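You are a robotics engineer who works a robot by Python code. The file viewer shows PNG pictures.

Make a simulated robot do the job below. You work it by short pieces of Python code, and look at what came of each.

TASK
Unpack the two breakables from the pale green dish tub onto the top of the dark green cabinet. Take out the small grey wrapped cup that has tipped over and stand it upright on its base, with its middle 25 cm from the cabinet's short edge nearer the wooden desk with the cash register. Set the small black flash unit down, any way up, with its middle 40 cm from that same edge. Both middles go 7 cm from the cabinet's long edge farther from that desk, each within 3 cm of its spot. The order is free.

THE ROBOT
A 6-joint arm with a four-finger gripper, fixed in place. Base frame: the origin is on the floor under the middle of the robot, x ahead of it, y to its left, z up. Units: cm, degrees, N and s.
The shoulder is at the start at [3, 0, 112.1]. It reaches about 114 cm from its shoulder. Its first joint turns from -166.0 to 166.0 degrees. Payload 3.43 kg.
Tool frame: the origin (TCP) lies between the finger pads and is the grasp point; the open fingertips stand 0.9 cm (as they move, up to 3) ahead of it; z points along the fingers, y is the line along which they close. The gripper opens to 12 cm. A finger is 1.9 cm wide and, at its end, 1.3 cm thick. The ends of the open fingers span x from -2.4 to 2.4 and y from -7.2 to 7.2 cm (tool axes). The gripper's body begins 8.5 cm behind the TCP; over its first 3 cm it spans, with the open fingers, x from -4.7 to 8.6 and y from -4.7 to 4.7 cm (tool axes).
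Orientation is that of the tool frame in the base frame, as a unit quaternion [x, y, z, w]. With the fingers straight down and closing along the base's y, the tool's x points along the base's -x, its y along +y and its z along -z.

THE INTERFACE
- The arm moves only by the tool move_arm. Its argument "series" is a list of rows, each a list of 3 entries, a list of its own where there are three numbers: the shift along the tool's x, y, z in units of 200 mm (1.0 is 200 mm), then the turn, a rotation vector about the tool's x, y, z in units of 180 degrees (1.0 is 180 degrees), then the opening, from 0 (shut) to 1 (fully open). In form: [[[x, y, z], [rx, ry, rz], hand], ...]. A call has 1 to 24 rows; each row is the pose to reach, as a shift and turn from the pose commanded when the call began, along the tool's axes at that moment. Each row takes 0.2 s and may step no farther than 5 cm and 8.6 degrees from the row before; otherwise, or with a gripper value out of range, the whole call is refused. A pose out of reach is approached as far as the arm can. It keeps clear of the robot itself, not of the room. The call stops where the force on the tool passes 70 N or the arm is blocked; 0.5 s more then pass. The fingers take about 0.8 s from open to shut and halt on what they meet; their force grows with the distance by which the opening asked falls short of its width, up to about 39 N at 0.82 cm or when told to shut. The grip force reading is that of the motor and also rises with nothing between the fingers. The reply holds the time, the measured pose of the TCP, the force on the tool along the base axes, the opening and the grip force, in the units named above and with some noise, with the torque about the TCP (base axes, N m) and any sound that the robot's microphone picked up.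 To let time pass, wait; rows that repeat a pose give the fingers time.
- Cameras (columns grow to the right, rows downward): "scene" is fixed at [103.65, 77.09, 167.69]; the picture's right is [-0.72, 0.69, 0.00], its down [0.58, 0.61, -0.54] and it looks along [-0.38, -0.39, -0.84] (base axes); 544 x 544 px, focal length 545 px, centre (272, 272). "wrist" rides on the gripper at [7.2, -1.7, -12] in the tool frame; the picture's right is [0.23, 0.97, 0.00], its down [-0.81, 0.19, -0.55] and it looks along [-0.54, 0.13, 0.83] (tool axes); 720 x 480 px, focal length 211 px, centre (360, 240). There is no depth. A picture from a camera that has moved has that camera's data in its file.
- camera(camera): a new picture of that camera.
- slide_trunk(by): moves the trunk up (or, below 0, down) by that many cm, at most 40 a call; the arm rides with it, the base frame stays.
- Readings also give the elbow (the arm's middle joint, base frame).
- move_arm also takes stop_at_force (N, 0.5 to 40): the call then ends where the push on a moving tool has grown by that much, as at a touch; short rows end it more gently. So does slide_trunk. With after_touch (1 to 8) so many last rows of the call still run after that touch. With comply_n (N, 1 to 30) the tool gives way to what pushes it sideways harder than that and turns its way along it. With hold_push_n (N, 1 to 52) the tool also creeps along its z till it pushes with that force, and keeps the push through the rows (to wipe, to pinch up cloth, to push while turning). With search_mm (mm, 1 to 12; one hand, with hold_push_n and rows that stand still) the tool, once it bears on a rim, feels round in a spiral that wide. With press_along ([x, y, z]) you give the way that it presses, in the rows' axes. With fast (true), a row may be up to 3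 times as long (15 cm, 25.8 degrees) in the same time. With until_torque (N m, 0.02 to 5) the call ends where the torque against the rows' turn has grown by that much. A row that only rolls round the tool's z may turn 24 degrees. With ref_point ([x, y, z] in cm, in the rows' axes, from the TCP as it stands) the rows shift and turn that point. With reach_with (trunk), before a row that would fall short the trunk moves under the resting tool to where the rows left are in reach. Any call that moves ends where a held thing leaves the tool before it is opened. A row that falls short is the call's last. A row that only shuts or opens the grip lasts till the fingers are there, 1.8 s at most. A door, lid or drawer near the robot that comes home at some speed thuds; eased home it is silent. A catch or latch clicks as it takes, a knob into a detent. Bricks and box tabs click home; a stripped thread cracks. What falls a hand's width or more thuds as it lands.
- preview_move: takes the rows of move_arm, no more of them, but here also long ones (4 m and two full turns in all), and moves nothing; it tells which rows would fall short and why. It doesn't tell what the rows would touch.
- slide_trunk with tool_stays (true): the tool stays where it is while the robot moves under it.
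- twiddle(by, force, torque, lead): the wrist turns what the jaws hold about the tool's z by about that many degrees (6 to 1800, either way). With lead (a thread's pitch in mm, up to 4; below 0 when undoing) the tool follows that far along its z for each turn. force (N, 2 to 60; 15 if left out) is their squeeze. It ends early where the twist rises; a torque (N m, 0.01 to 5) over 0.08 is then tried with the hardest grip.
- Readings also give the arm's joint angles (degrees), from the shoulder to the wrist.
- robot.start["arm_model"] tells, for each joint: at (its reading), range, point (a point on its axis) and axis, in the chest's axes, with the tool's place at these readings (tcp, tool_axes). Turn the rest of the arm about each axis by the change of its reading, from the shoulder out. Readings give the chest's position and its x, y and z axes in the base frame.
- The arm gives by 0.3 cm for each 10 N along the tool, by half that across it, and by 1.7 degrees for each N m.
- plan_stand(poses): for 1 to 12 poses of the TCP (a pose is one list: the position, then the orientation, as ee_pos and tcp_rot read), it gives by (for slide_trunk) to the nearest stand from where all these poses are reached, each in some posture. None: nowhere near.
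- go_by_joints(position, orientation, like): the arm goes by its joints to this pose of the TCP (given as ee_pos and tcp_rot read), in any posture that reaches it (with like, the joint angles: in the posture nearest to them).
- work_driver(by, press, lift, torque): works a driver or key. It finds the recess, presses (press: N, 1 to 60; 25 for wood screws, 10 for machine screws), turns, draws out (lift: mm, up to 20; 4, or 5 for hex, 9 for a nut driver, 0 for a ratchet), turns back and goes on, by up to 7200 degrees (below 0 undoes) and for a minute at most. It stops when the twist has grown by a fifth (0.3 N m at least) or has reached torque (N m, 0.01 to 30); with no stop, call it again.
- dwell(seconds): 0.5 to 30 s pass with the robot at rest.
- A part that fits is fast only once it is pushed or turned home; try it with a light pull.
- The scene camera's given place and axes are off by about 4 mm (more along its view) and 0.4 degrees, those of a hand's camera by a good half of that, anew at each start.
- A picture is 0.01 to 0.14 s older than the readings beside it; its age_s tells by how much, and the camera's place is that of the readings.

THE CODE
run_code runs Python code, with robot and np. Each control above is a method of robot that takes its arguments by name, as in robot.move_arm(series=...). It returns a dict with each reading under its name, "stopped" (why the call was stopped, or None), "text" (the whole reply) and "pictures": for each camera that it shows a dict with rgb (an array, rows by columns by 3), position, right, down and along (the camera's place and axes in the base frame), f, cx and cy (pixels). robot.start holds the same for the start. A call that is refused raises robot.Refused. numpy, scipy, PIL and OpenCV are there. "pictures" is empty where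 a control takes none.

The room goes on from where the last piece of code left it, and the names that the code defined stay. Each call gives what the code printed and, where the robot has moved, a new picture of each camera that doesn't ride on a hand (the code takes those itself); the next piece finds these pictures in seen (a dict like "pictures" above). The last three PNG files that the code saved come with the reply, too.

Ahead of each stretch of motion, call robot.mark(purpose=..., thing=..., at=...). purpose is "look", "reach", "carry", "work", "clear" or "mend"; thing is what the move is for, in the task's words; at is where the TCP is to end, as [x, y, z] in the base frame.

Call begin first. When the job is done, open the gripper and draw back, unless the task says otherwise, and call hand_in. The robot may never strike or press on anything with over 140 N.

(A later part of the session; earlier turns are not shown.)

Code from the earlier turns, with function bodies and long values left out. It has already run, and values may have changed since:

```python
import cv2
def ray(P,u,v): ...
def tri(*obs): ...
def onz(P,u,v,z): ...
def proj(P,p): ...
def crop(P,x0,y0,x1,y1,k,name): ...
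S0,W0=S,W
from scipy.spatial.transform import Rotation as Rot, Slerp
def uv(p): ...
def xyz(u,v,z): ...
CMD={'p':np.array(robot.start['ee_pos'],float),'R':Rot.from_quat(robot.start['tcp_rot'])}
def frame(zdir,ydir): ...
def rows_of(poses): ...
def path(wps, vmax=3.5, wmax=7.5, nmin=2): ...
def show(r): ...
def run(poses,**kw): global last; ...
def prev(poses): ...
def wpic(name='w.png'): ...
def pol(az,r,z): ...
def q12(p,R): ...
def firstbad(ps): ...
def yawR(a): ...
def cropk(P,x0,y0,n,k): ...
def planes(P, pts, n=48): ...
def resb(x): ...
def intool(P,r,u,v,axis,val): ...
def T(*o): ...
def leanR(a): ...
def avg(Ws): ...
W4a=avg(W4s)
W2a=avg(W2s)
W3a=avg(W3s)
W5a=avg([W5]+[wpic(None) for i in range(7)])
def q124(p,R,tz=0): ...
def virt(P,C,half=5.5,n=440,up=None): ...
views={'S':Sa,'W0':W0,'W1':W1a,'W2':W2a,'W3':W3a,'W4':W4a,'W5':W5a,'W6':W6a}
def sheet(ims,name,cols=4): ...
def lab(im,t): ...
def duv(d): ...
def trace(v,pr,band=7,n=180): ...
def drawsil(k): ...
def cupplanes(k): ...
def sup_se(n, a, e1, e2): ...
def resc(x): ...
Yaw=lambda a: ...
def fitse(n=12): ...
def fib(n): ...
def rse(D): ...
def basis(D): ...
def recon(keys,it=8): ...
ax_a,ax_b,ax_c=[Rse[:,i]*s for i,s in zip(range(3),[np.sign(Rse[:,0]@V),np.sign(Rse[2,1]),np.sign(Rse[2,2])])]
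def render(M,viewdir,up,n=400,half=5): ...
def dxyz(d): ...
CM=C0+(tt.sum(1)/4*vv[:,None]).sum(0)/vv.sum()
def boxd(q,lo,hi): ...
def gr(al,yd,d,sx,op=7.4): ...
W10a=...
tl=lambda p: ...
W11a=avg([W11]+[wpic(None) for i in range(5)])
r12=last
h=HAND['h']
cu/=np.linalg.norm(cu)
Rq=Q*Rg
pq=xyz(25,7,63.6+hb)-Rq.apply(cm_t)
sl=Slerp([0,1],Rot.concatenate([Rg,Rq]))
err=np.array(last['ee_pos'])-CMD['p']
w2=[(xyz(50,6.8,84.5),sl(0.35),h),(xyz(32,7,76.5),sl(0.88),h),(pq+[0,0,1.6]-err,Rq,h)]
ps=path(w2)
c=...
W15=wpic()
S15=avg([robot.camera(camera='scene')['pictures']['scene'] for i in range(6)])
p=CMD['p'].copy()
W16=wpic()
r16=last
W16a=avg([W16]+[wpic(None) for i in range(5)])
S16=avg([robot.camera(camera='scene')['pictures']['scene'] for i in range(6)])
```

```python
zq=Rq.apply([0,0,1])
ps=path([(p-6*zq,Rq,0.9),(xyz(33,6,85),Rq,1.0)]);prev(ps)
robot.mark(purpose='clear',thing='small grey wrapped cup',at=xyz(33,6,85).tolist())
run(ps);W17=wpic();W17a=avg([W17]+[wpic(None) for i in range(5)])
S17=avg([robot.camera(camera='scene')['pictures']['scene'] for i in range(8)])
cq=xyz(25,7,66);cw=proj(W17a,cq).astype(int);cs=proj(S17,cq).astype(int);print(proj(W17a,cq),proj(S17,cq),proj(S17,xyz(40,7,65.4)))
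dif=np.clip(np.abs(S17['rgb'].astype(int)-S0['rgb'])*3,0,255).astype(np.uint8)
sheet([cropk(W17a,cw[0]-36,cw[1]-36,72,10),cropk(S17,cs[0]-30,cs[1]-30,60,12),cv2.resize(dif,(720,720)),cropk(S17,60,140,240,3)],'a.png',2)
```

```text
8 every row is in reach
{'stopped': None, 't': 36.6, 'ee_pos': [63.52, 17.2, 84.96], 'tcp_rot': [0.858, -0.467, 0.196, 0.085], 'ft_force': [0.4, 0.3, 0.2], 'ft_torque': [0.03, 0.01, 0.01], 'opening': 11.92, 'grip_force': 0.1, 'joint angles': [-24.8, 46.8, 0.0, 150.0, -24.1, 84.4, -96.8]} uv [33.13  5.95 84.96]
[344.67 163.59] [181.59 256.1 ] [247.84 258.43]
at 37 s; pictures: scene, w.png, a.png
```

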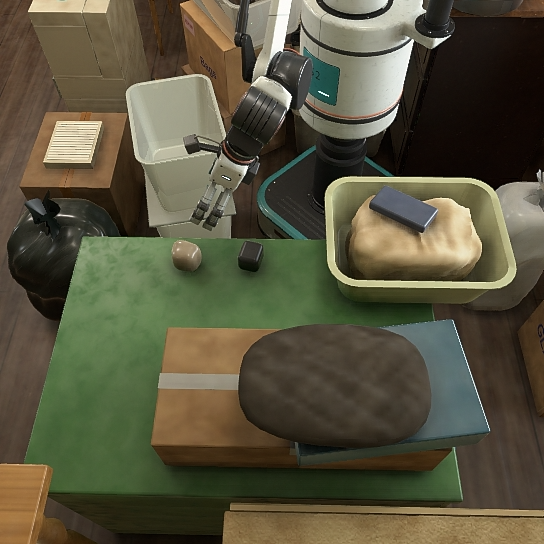

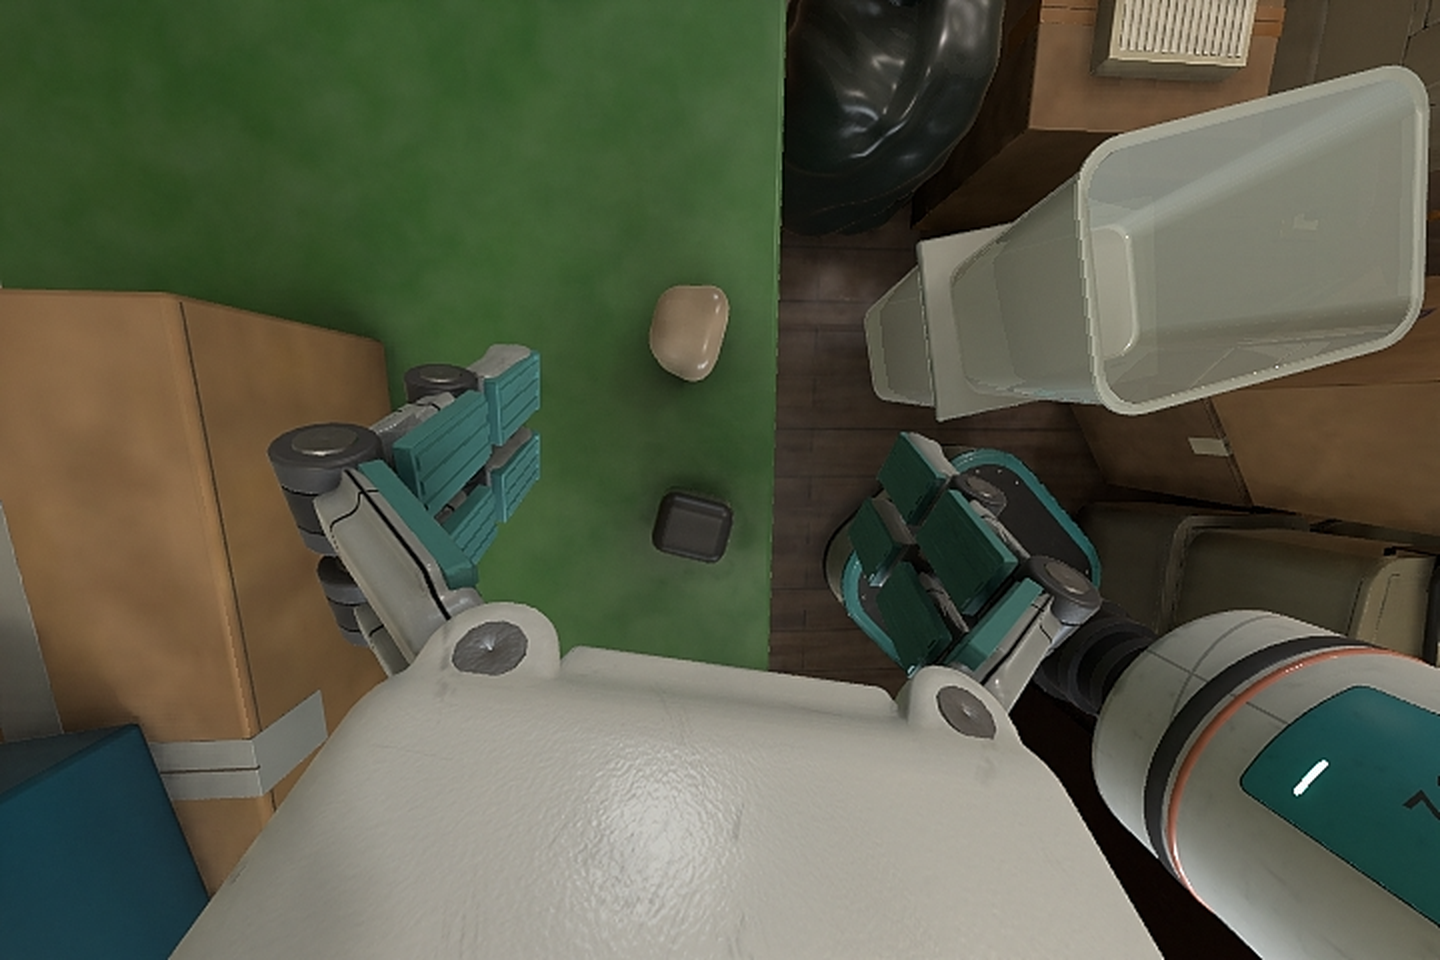

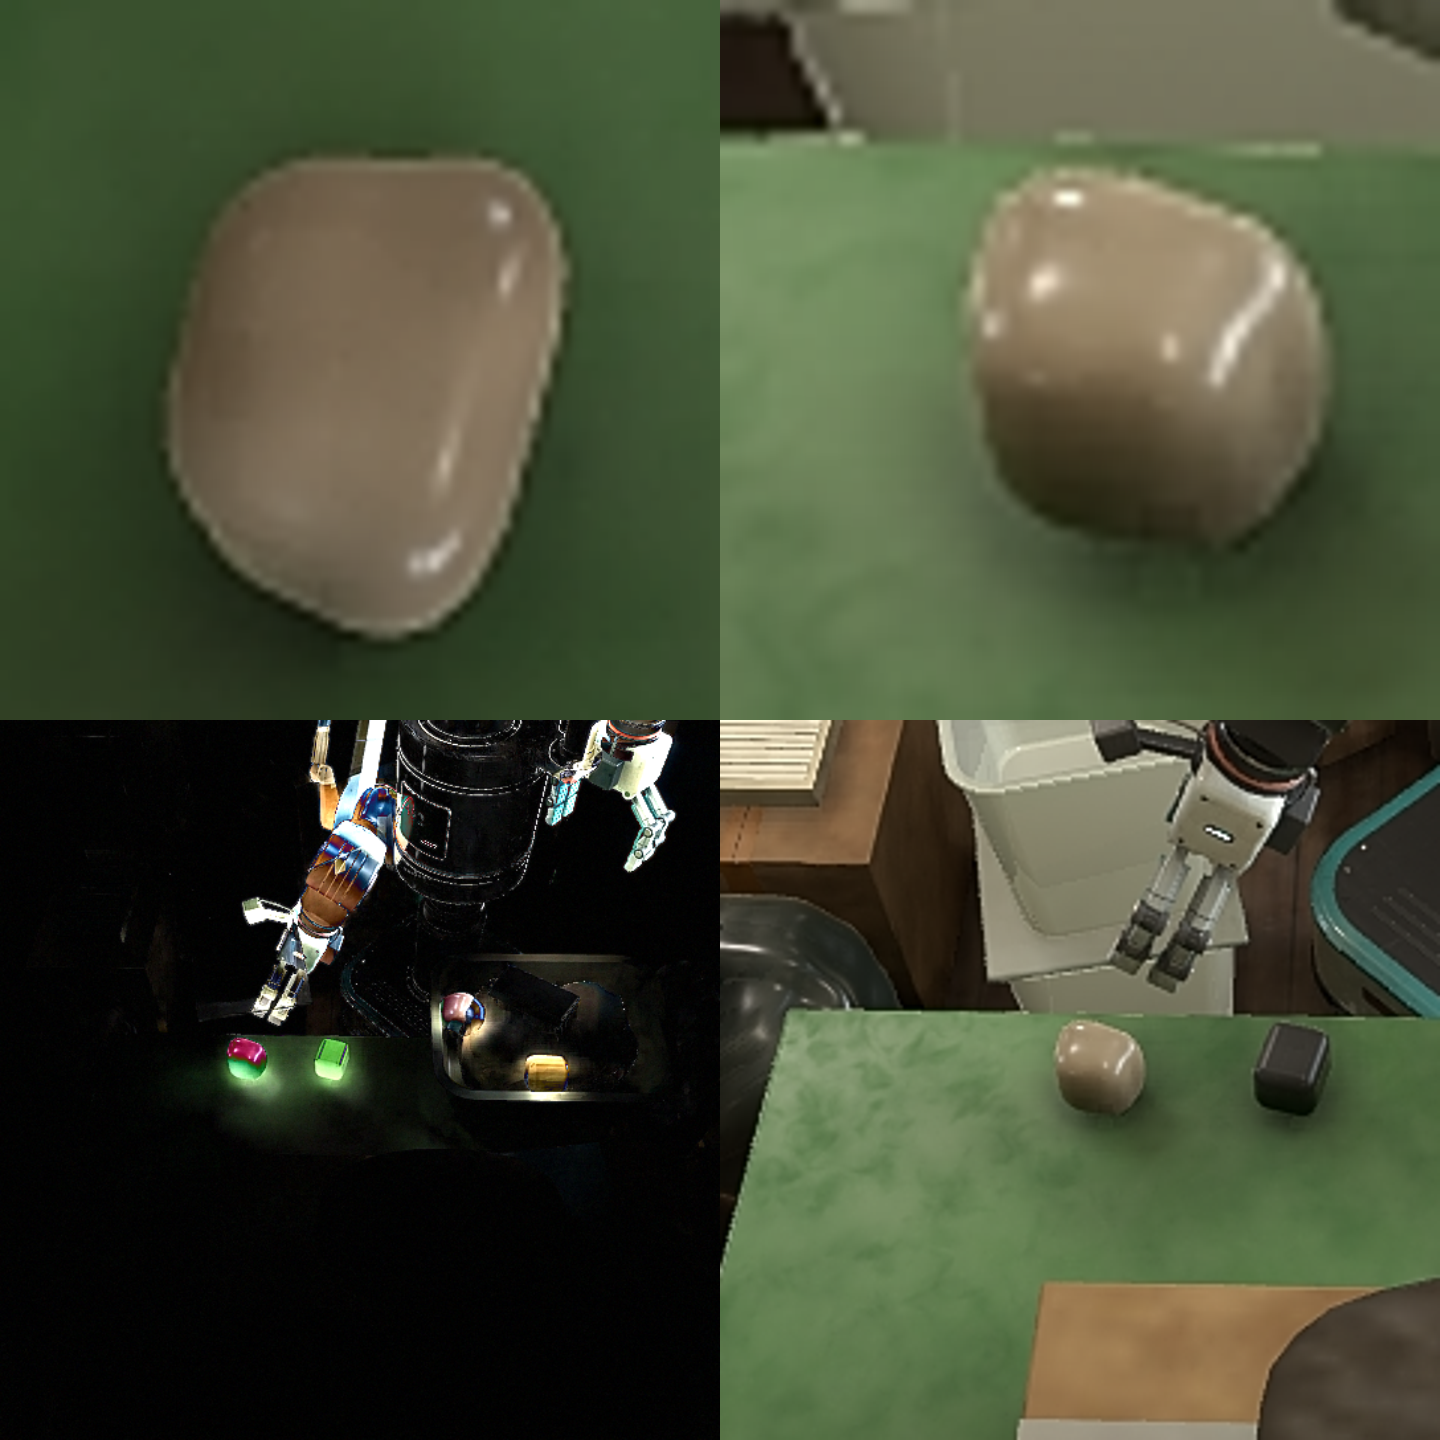

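```python
print('cup',T((S17,cs[0]-30+(1148-720)/12,cs[1]-30+358/12),(W17a,cw[0]-36+36.8,cw[1]-36+39.5)),'flash',T((S17,250.7,256.7),(W17a,693/2,526/2)))
print('edge',uv(onz(W17a,779/2,300/2,63.0)),uv(onz(W17a,772/2,530/2,63.0)))
Ra=Rot.from_quat(r12['tcp_rot']);pa=np.array(r12['ee_pos']);Rb=Rot.from_quat(r16['tcp_rot']);pb=np.array(r16['ee_pos']);Rab=Ra*Rb.inv()
def back(P):
    P=dict(P);P['position']=Rab.apply(np.array(P['position'])-pb)+pa-Ra.apply([0,0.2,0])
    for k in('right','down','along'):P[k]=Rab.apply(P[k])
    return P
extra={'W10':W10a,'W11':W11a,'W16':back(W16a),'W17':back(W17a),'S17':back(S17)}
ims=[]
for k,P in list(views.items())+list(extra.items()):
    if k in('W2','W4','W11','W16','S'): continue
    v=virt(P,CM,half=4.6,n=460,up=ax_a);im=v['rgb'].astype(float);m=np.median(im[150:310,150:310])
    o=v['position']-CM
    ims.append(lab(np.clip((im-m)*2.6+130,0,255).astype(np.uint8),k+' -a elev %.0f'%np.degrees(np.arcsin((-o@ax_a-2.7)/np.linalg.norm(o)))))
sheet(ims,'a.png',4)
```

```text
cup (array([25.8 ,  6.97, 66.13]), [0.36, 0.36]) flash (array([40.5 ,  6.82, 65.69]), [0.17, 0.17])
edge [22.22 -0.29 63.  ] [41.56 -0.08 63.  ]
at 37 s; pictures: a.png
```

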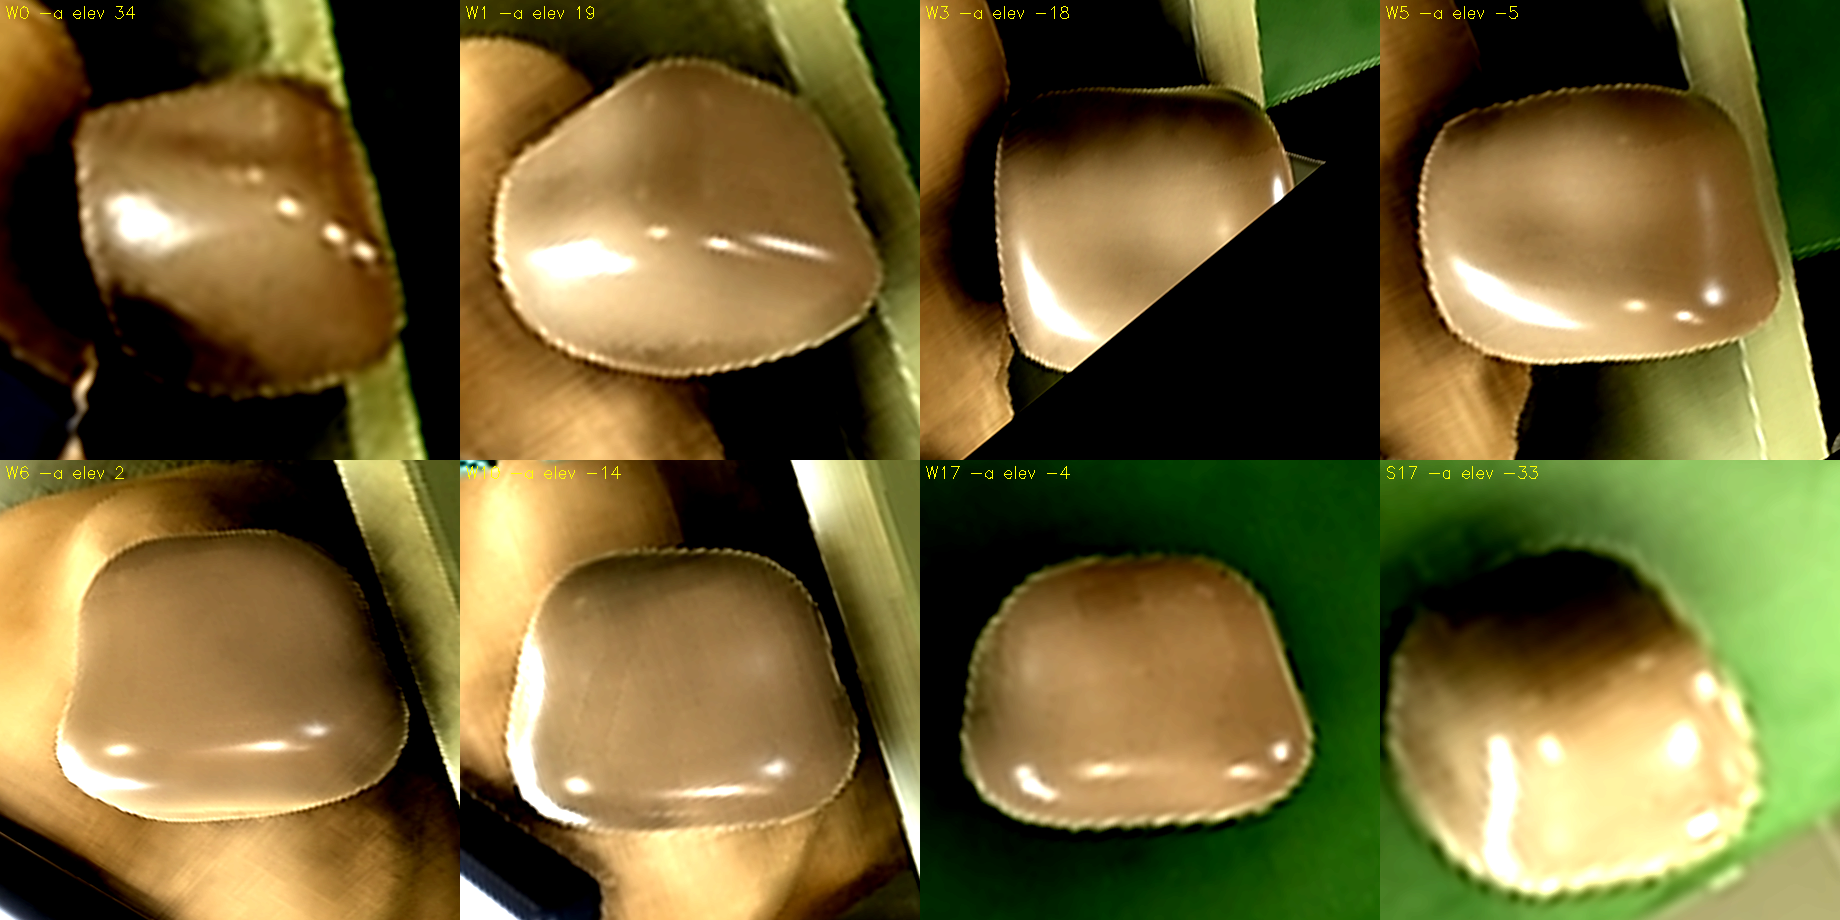

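```python
allv=dict(views);allv.update(extra)
def fine(k,n=800,half=5.0):
    v=virt(allv[k],CM,half=half,n=n,up=(cu if k not in('W6','W10','W11','W16','W17') else ax_b))
    return v
ims=[]
for k in('W1','W2','W3','W4','W5','W6'):
    v=fine(k,660,4.6);im=v['rgb'].astype(float);m=np.median(im[250:410,250:410])
    ims.append(lab(np.clip((im-m)*1.6+130,0,255).astype(np.uint8),k))
sheet(ims,'a.png',3)
sheet([cropk(W2a,230,25,70,10),cropk(W3a,215,10,78,9)[:700,:700],cropk(W4a,190,10,78,9)[:700,:700],cropk(W5a,285,78,70,10)],'b.png',2)
```

```text
at 37 s; pictures: a.png, b.png
```

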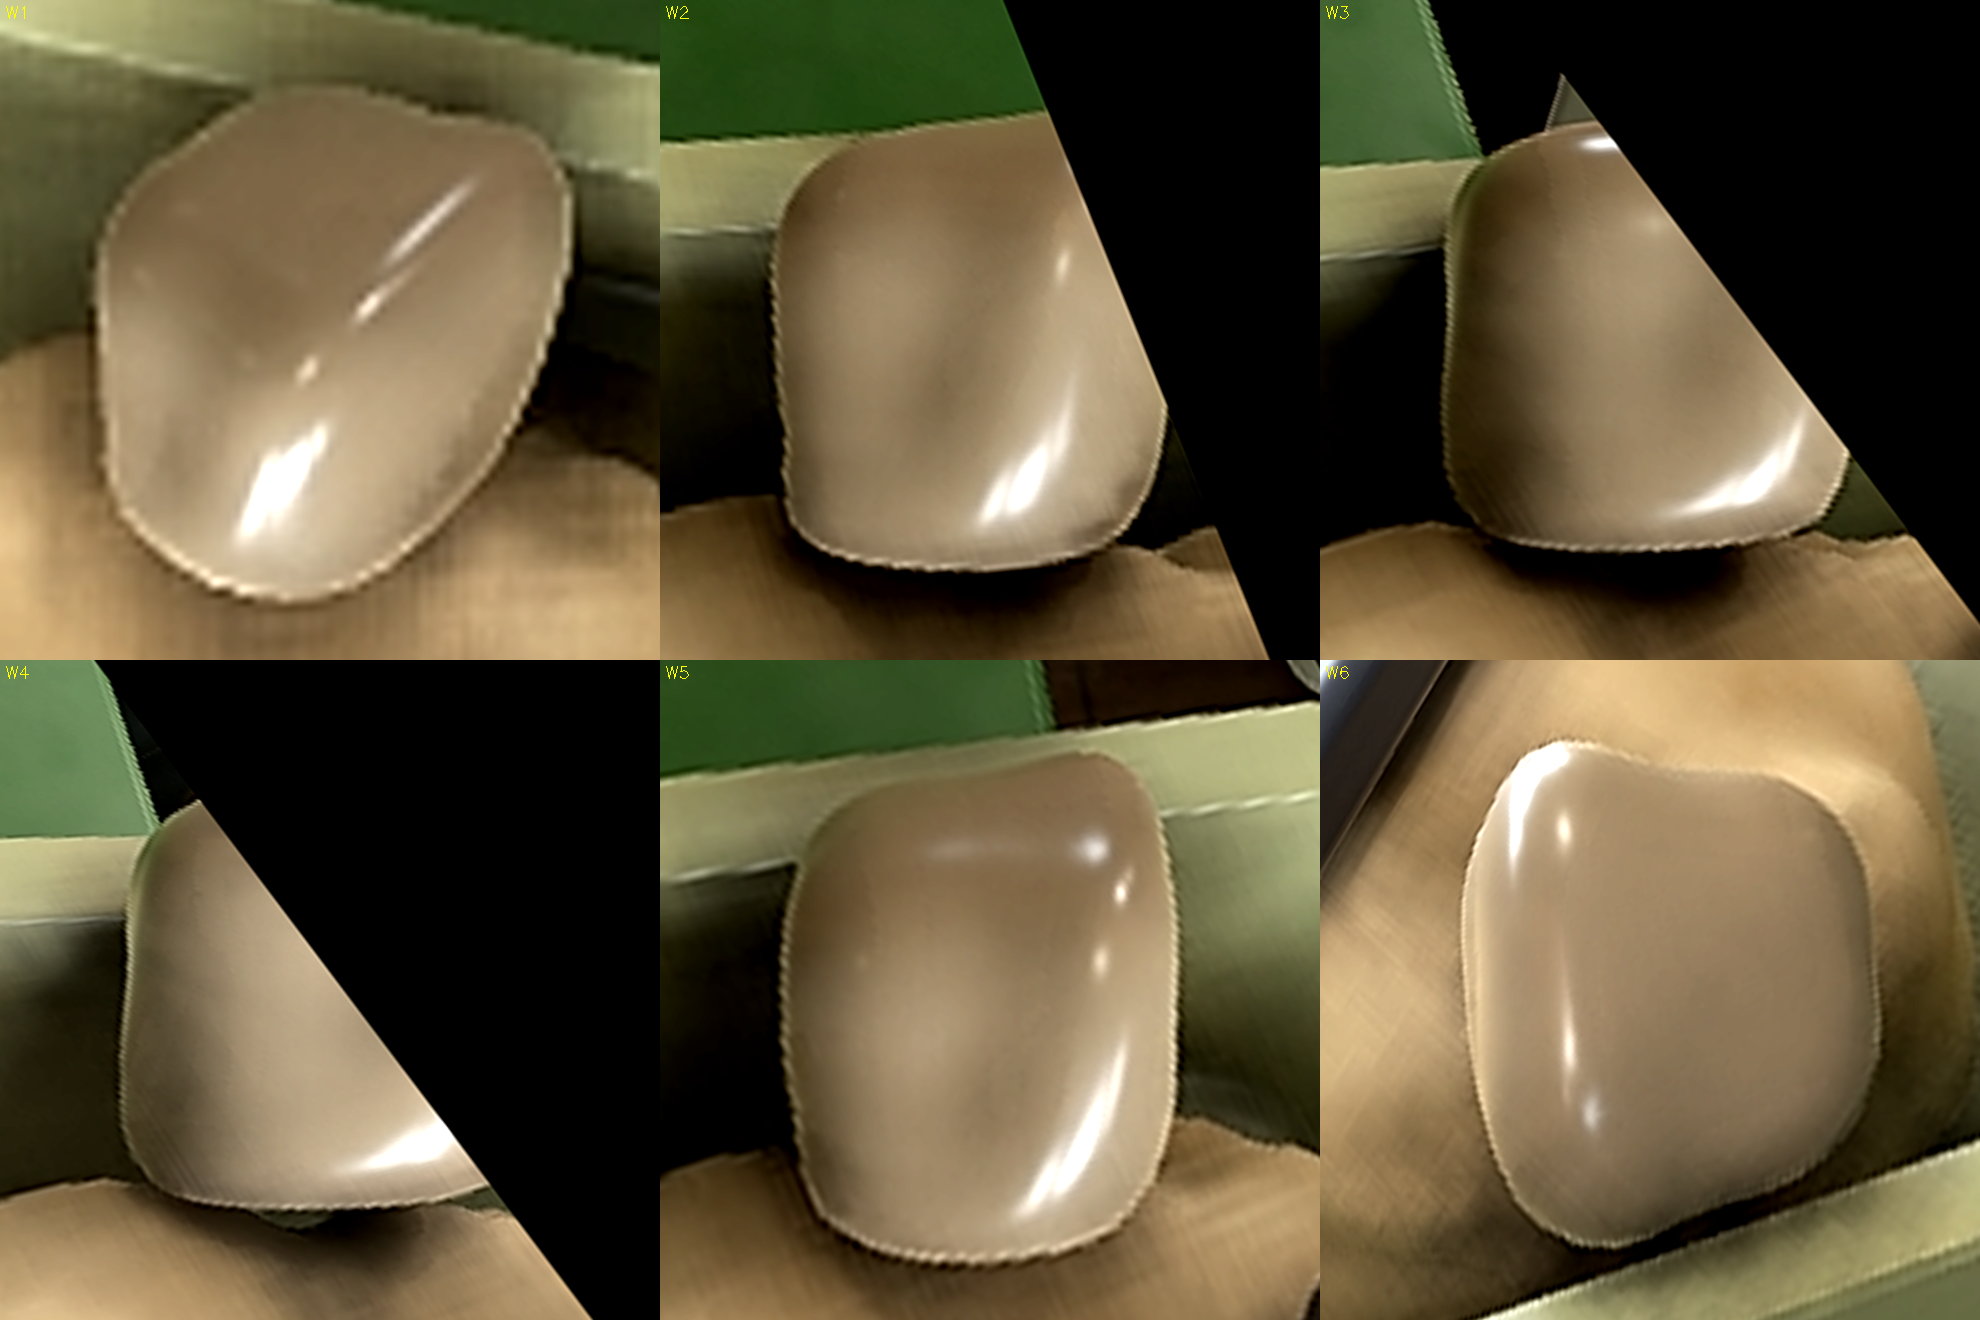

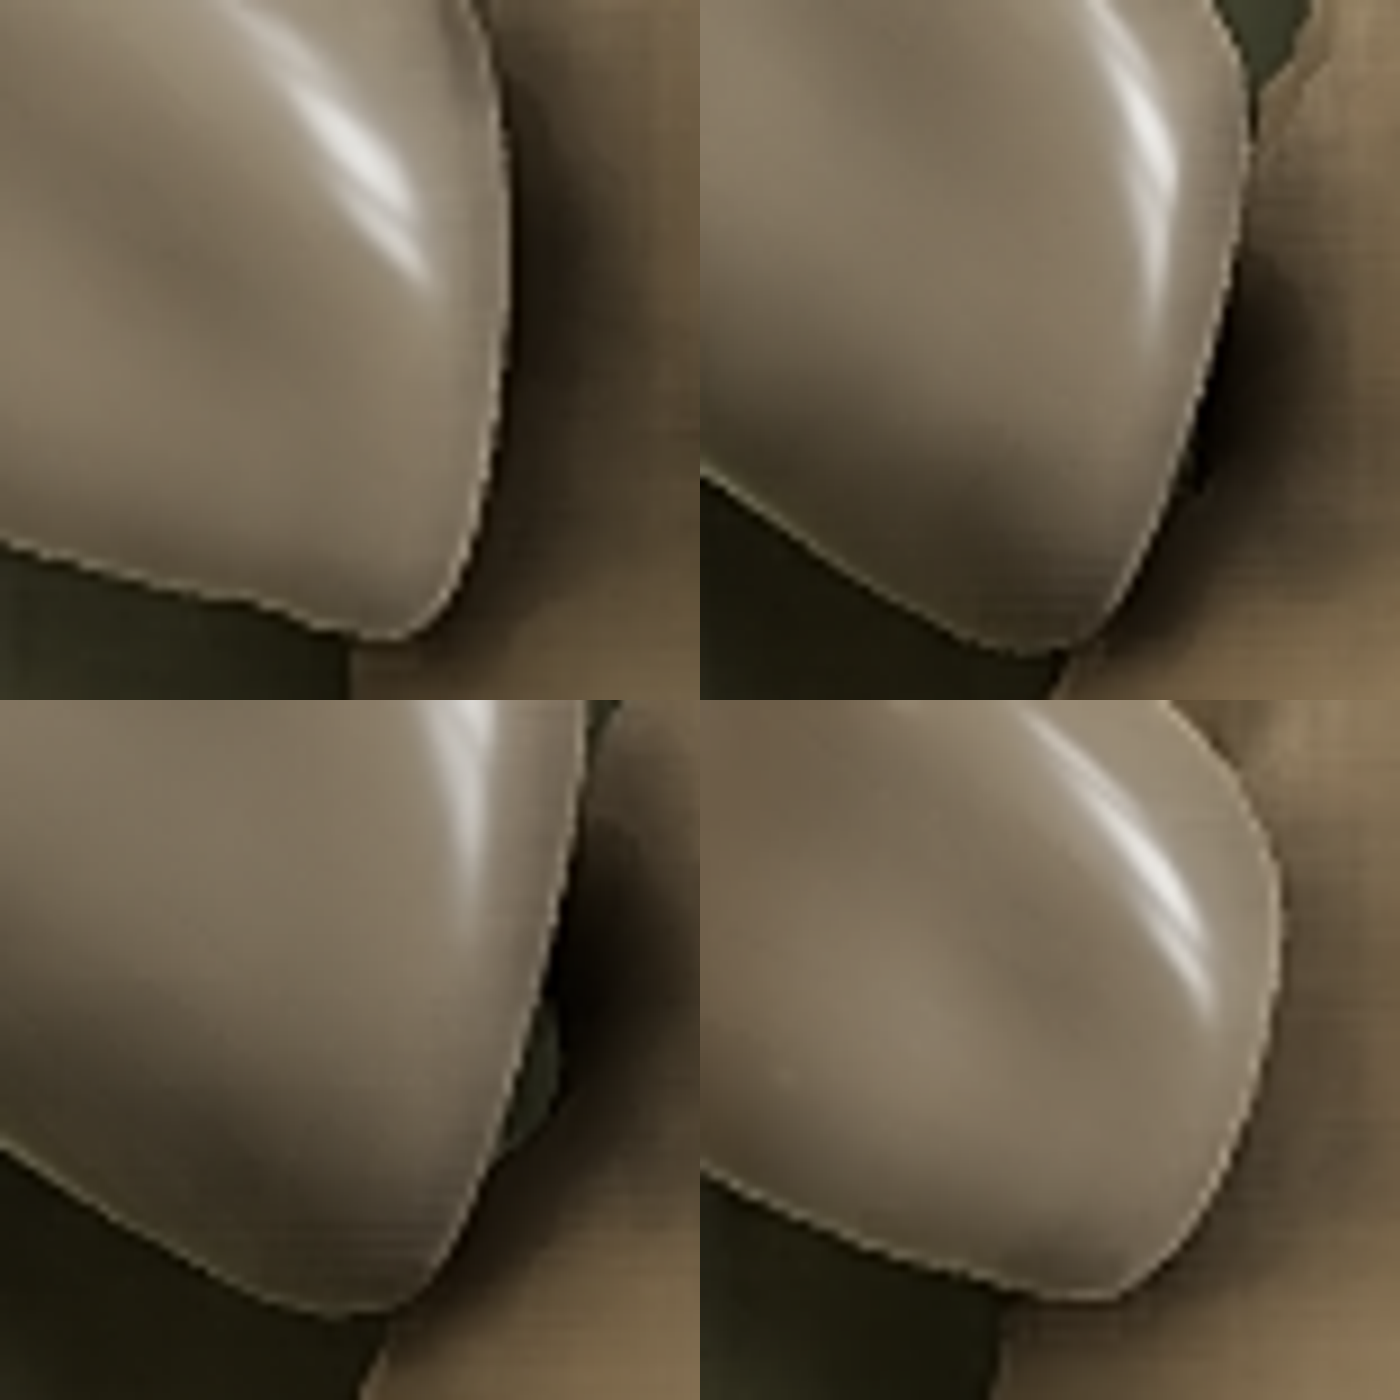

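Request:
hand_in()

```text
Handed in.
```

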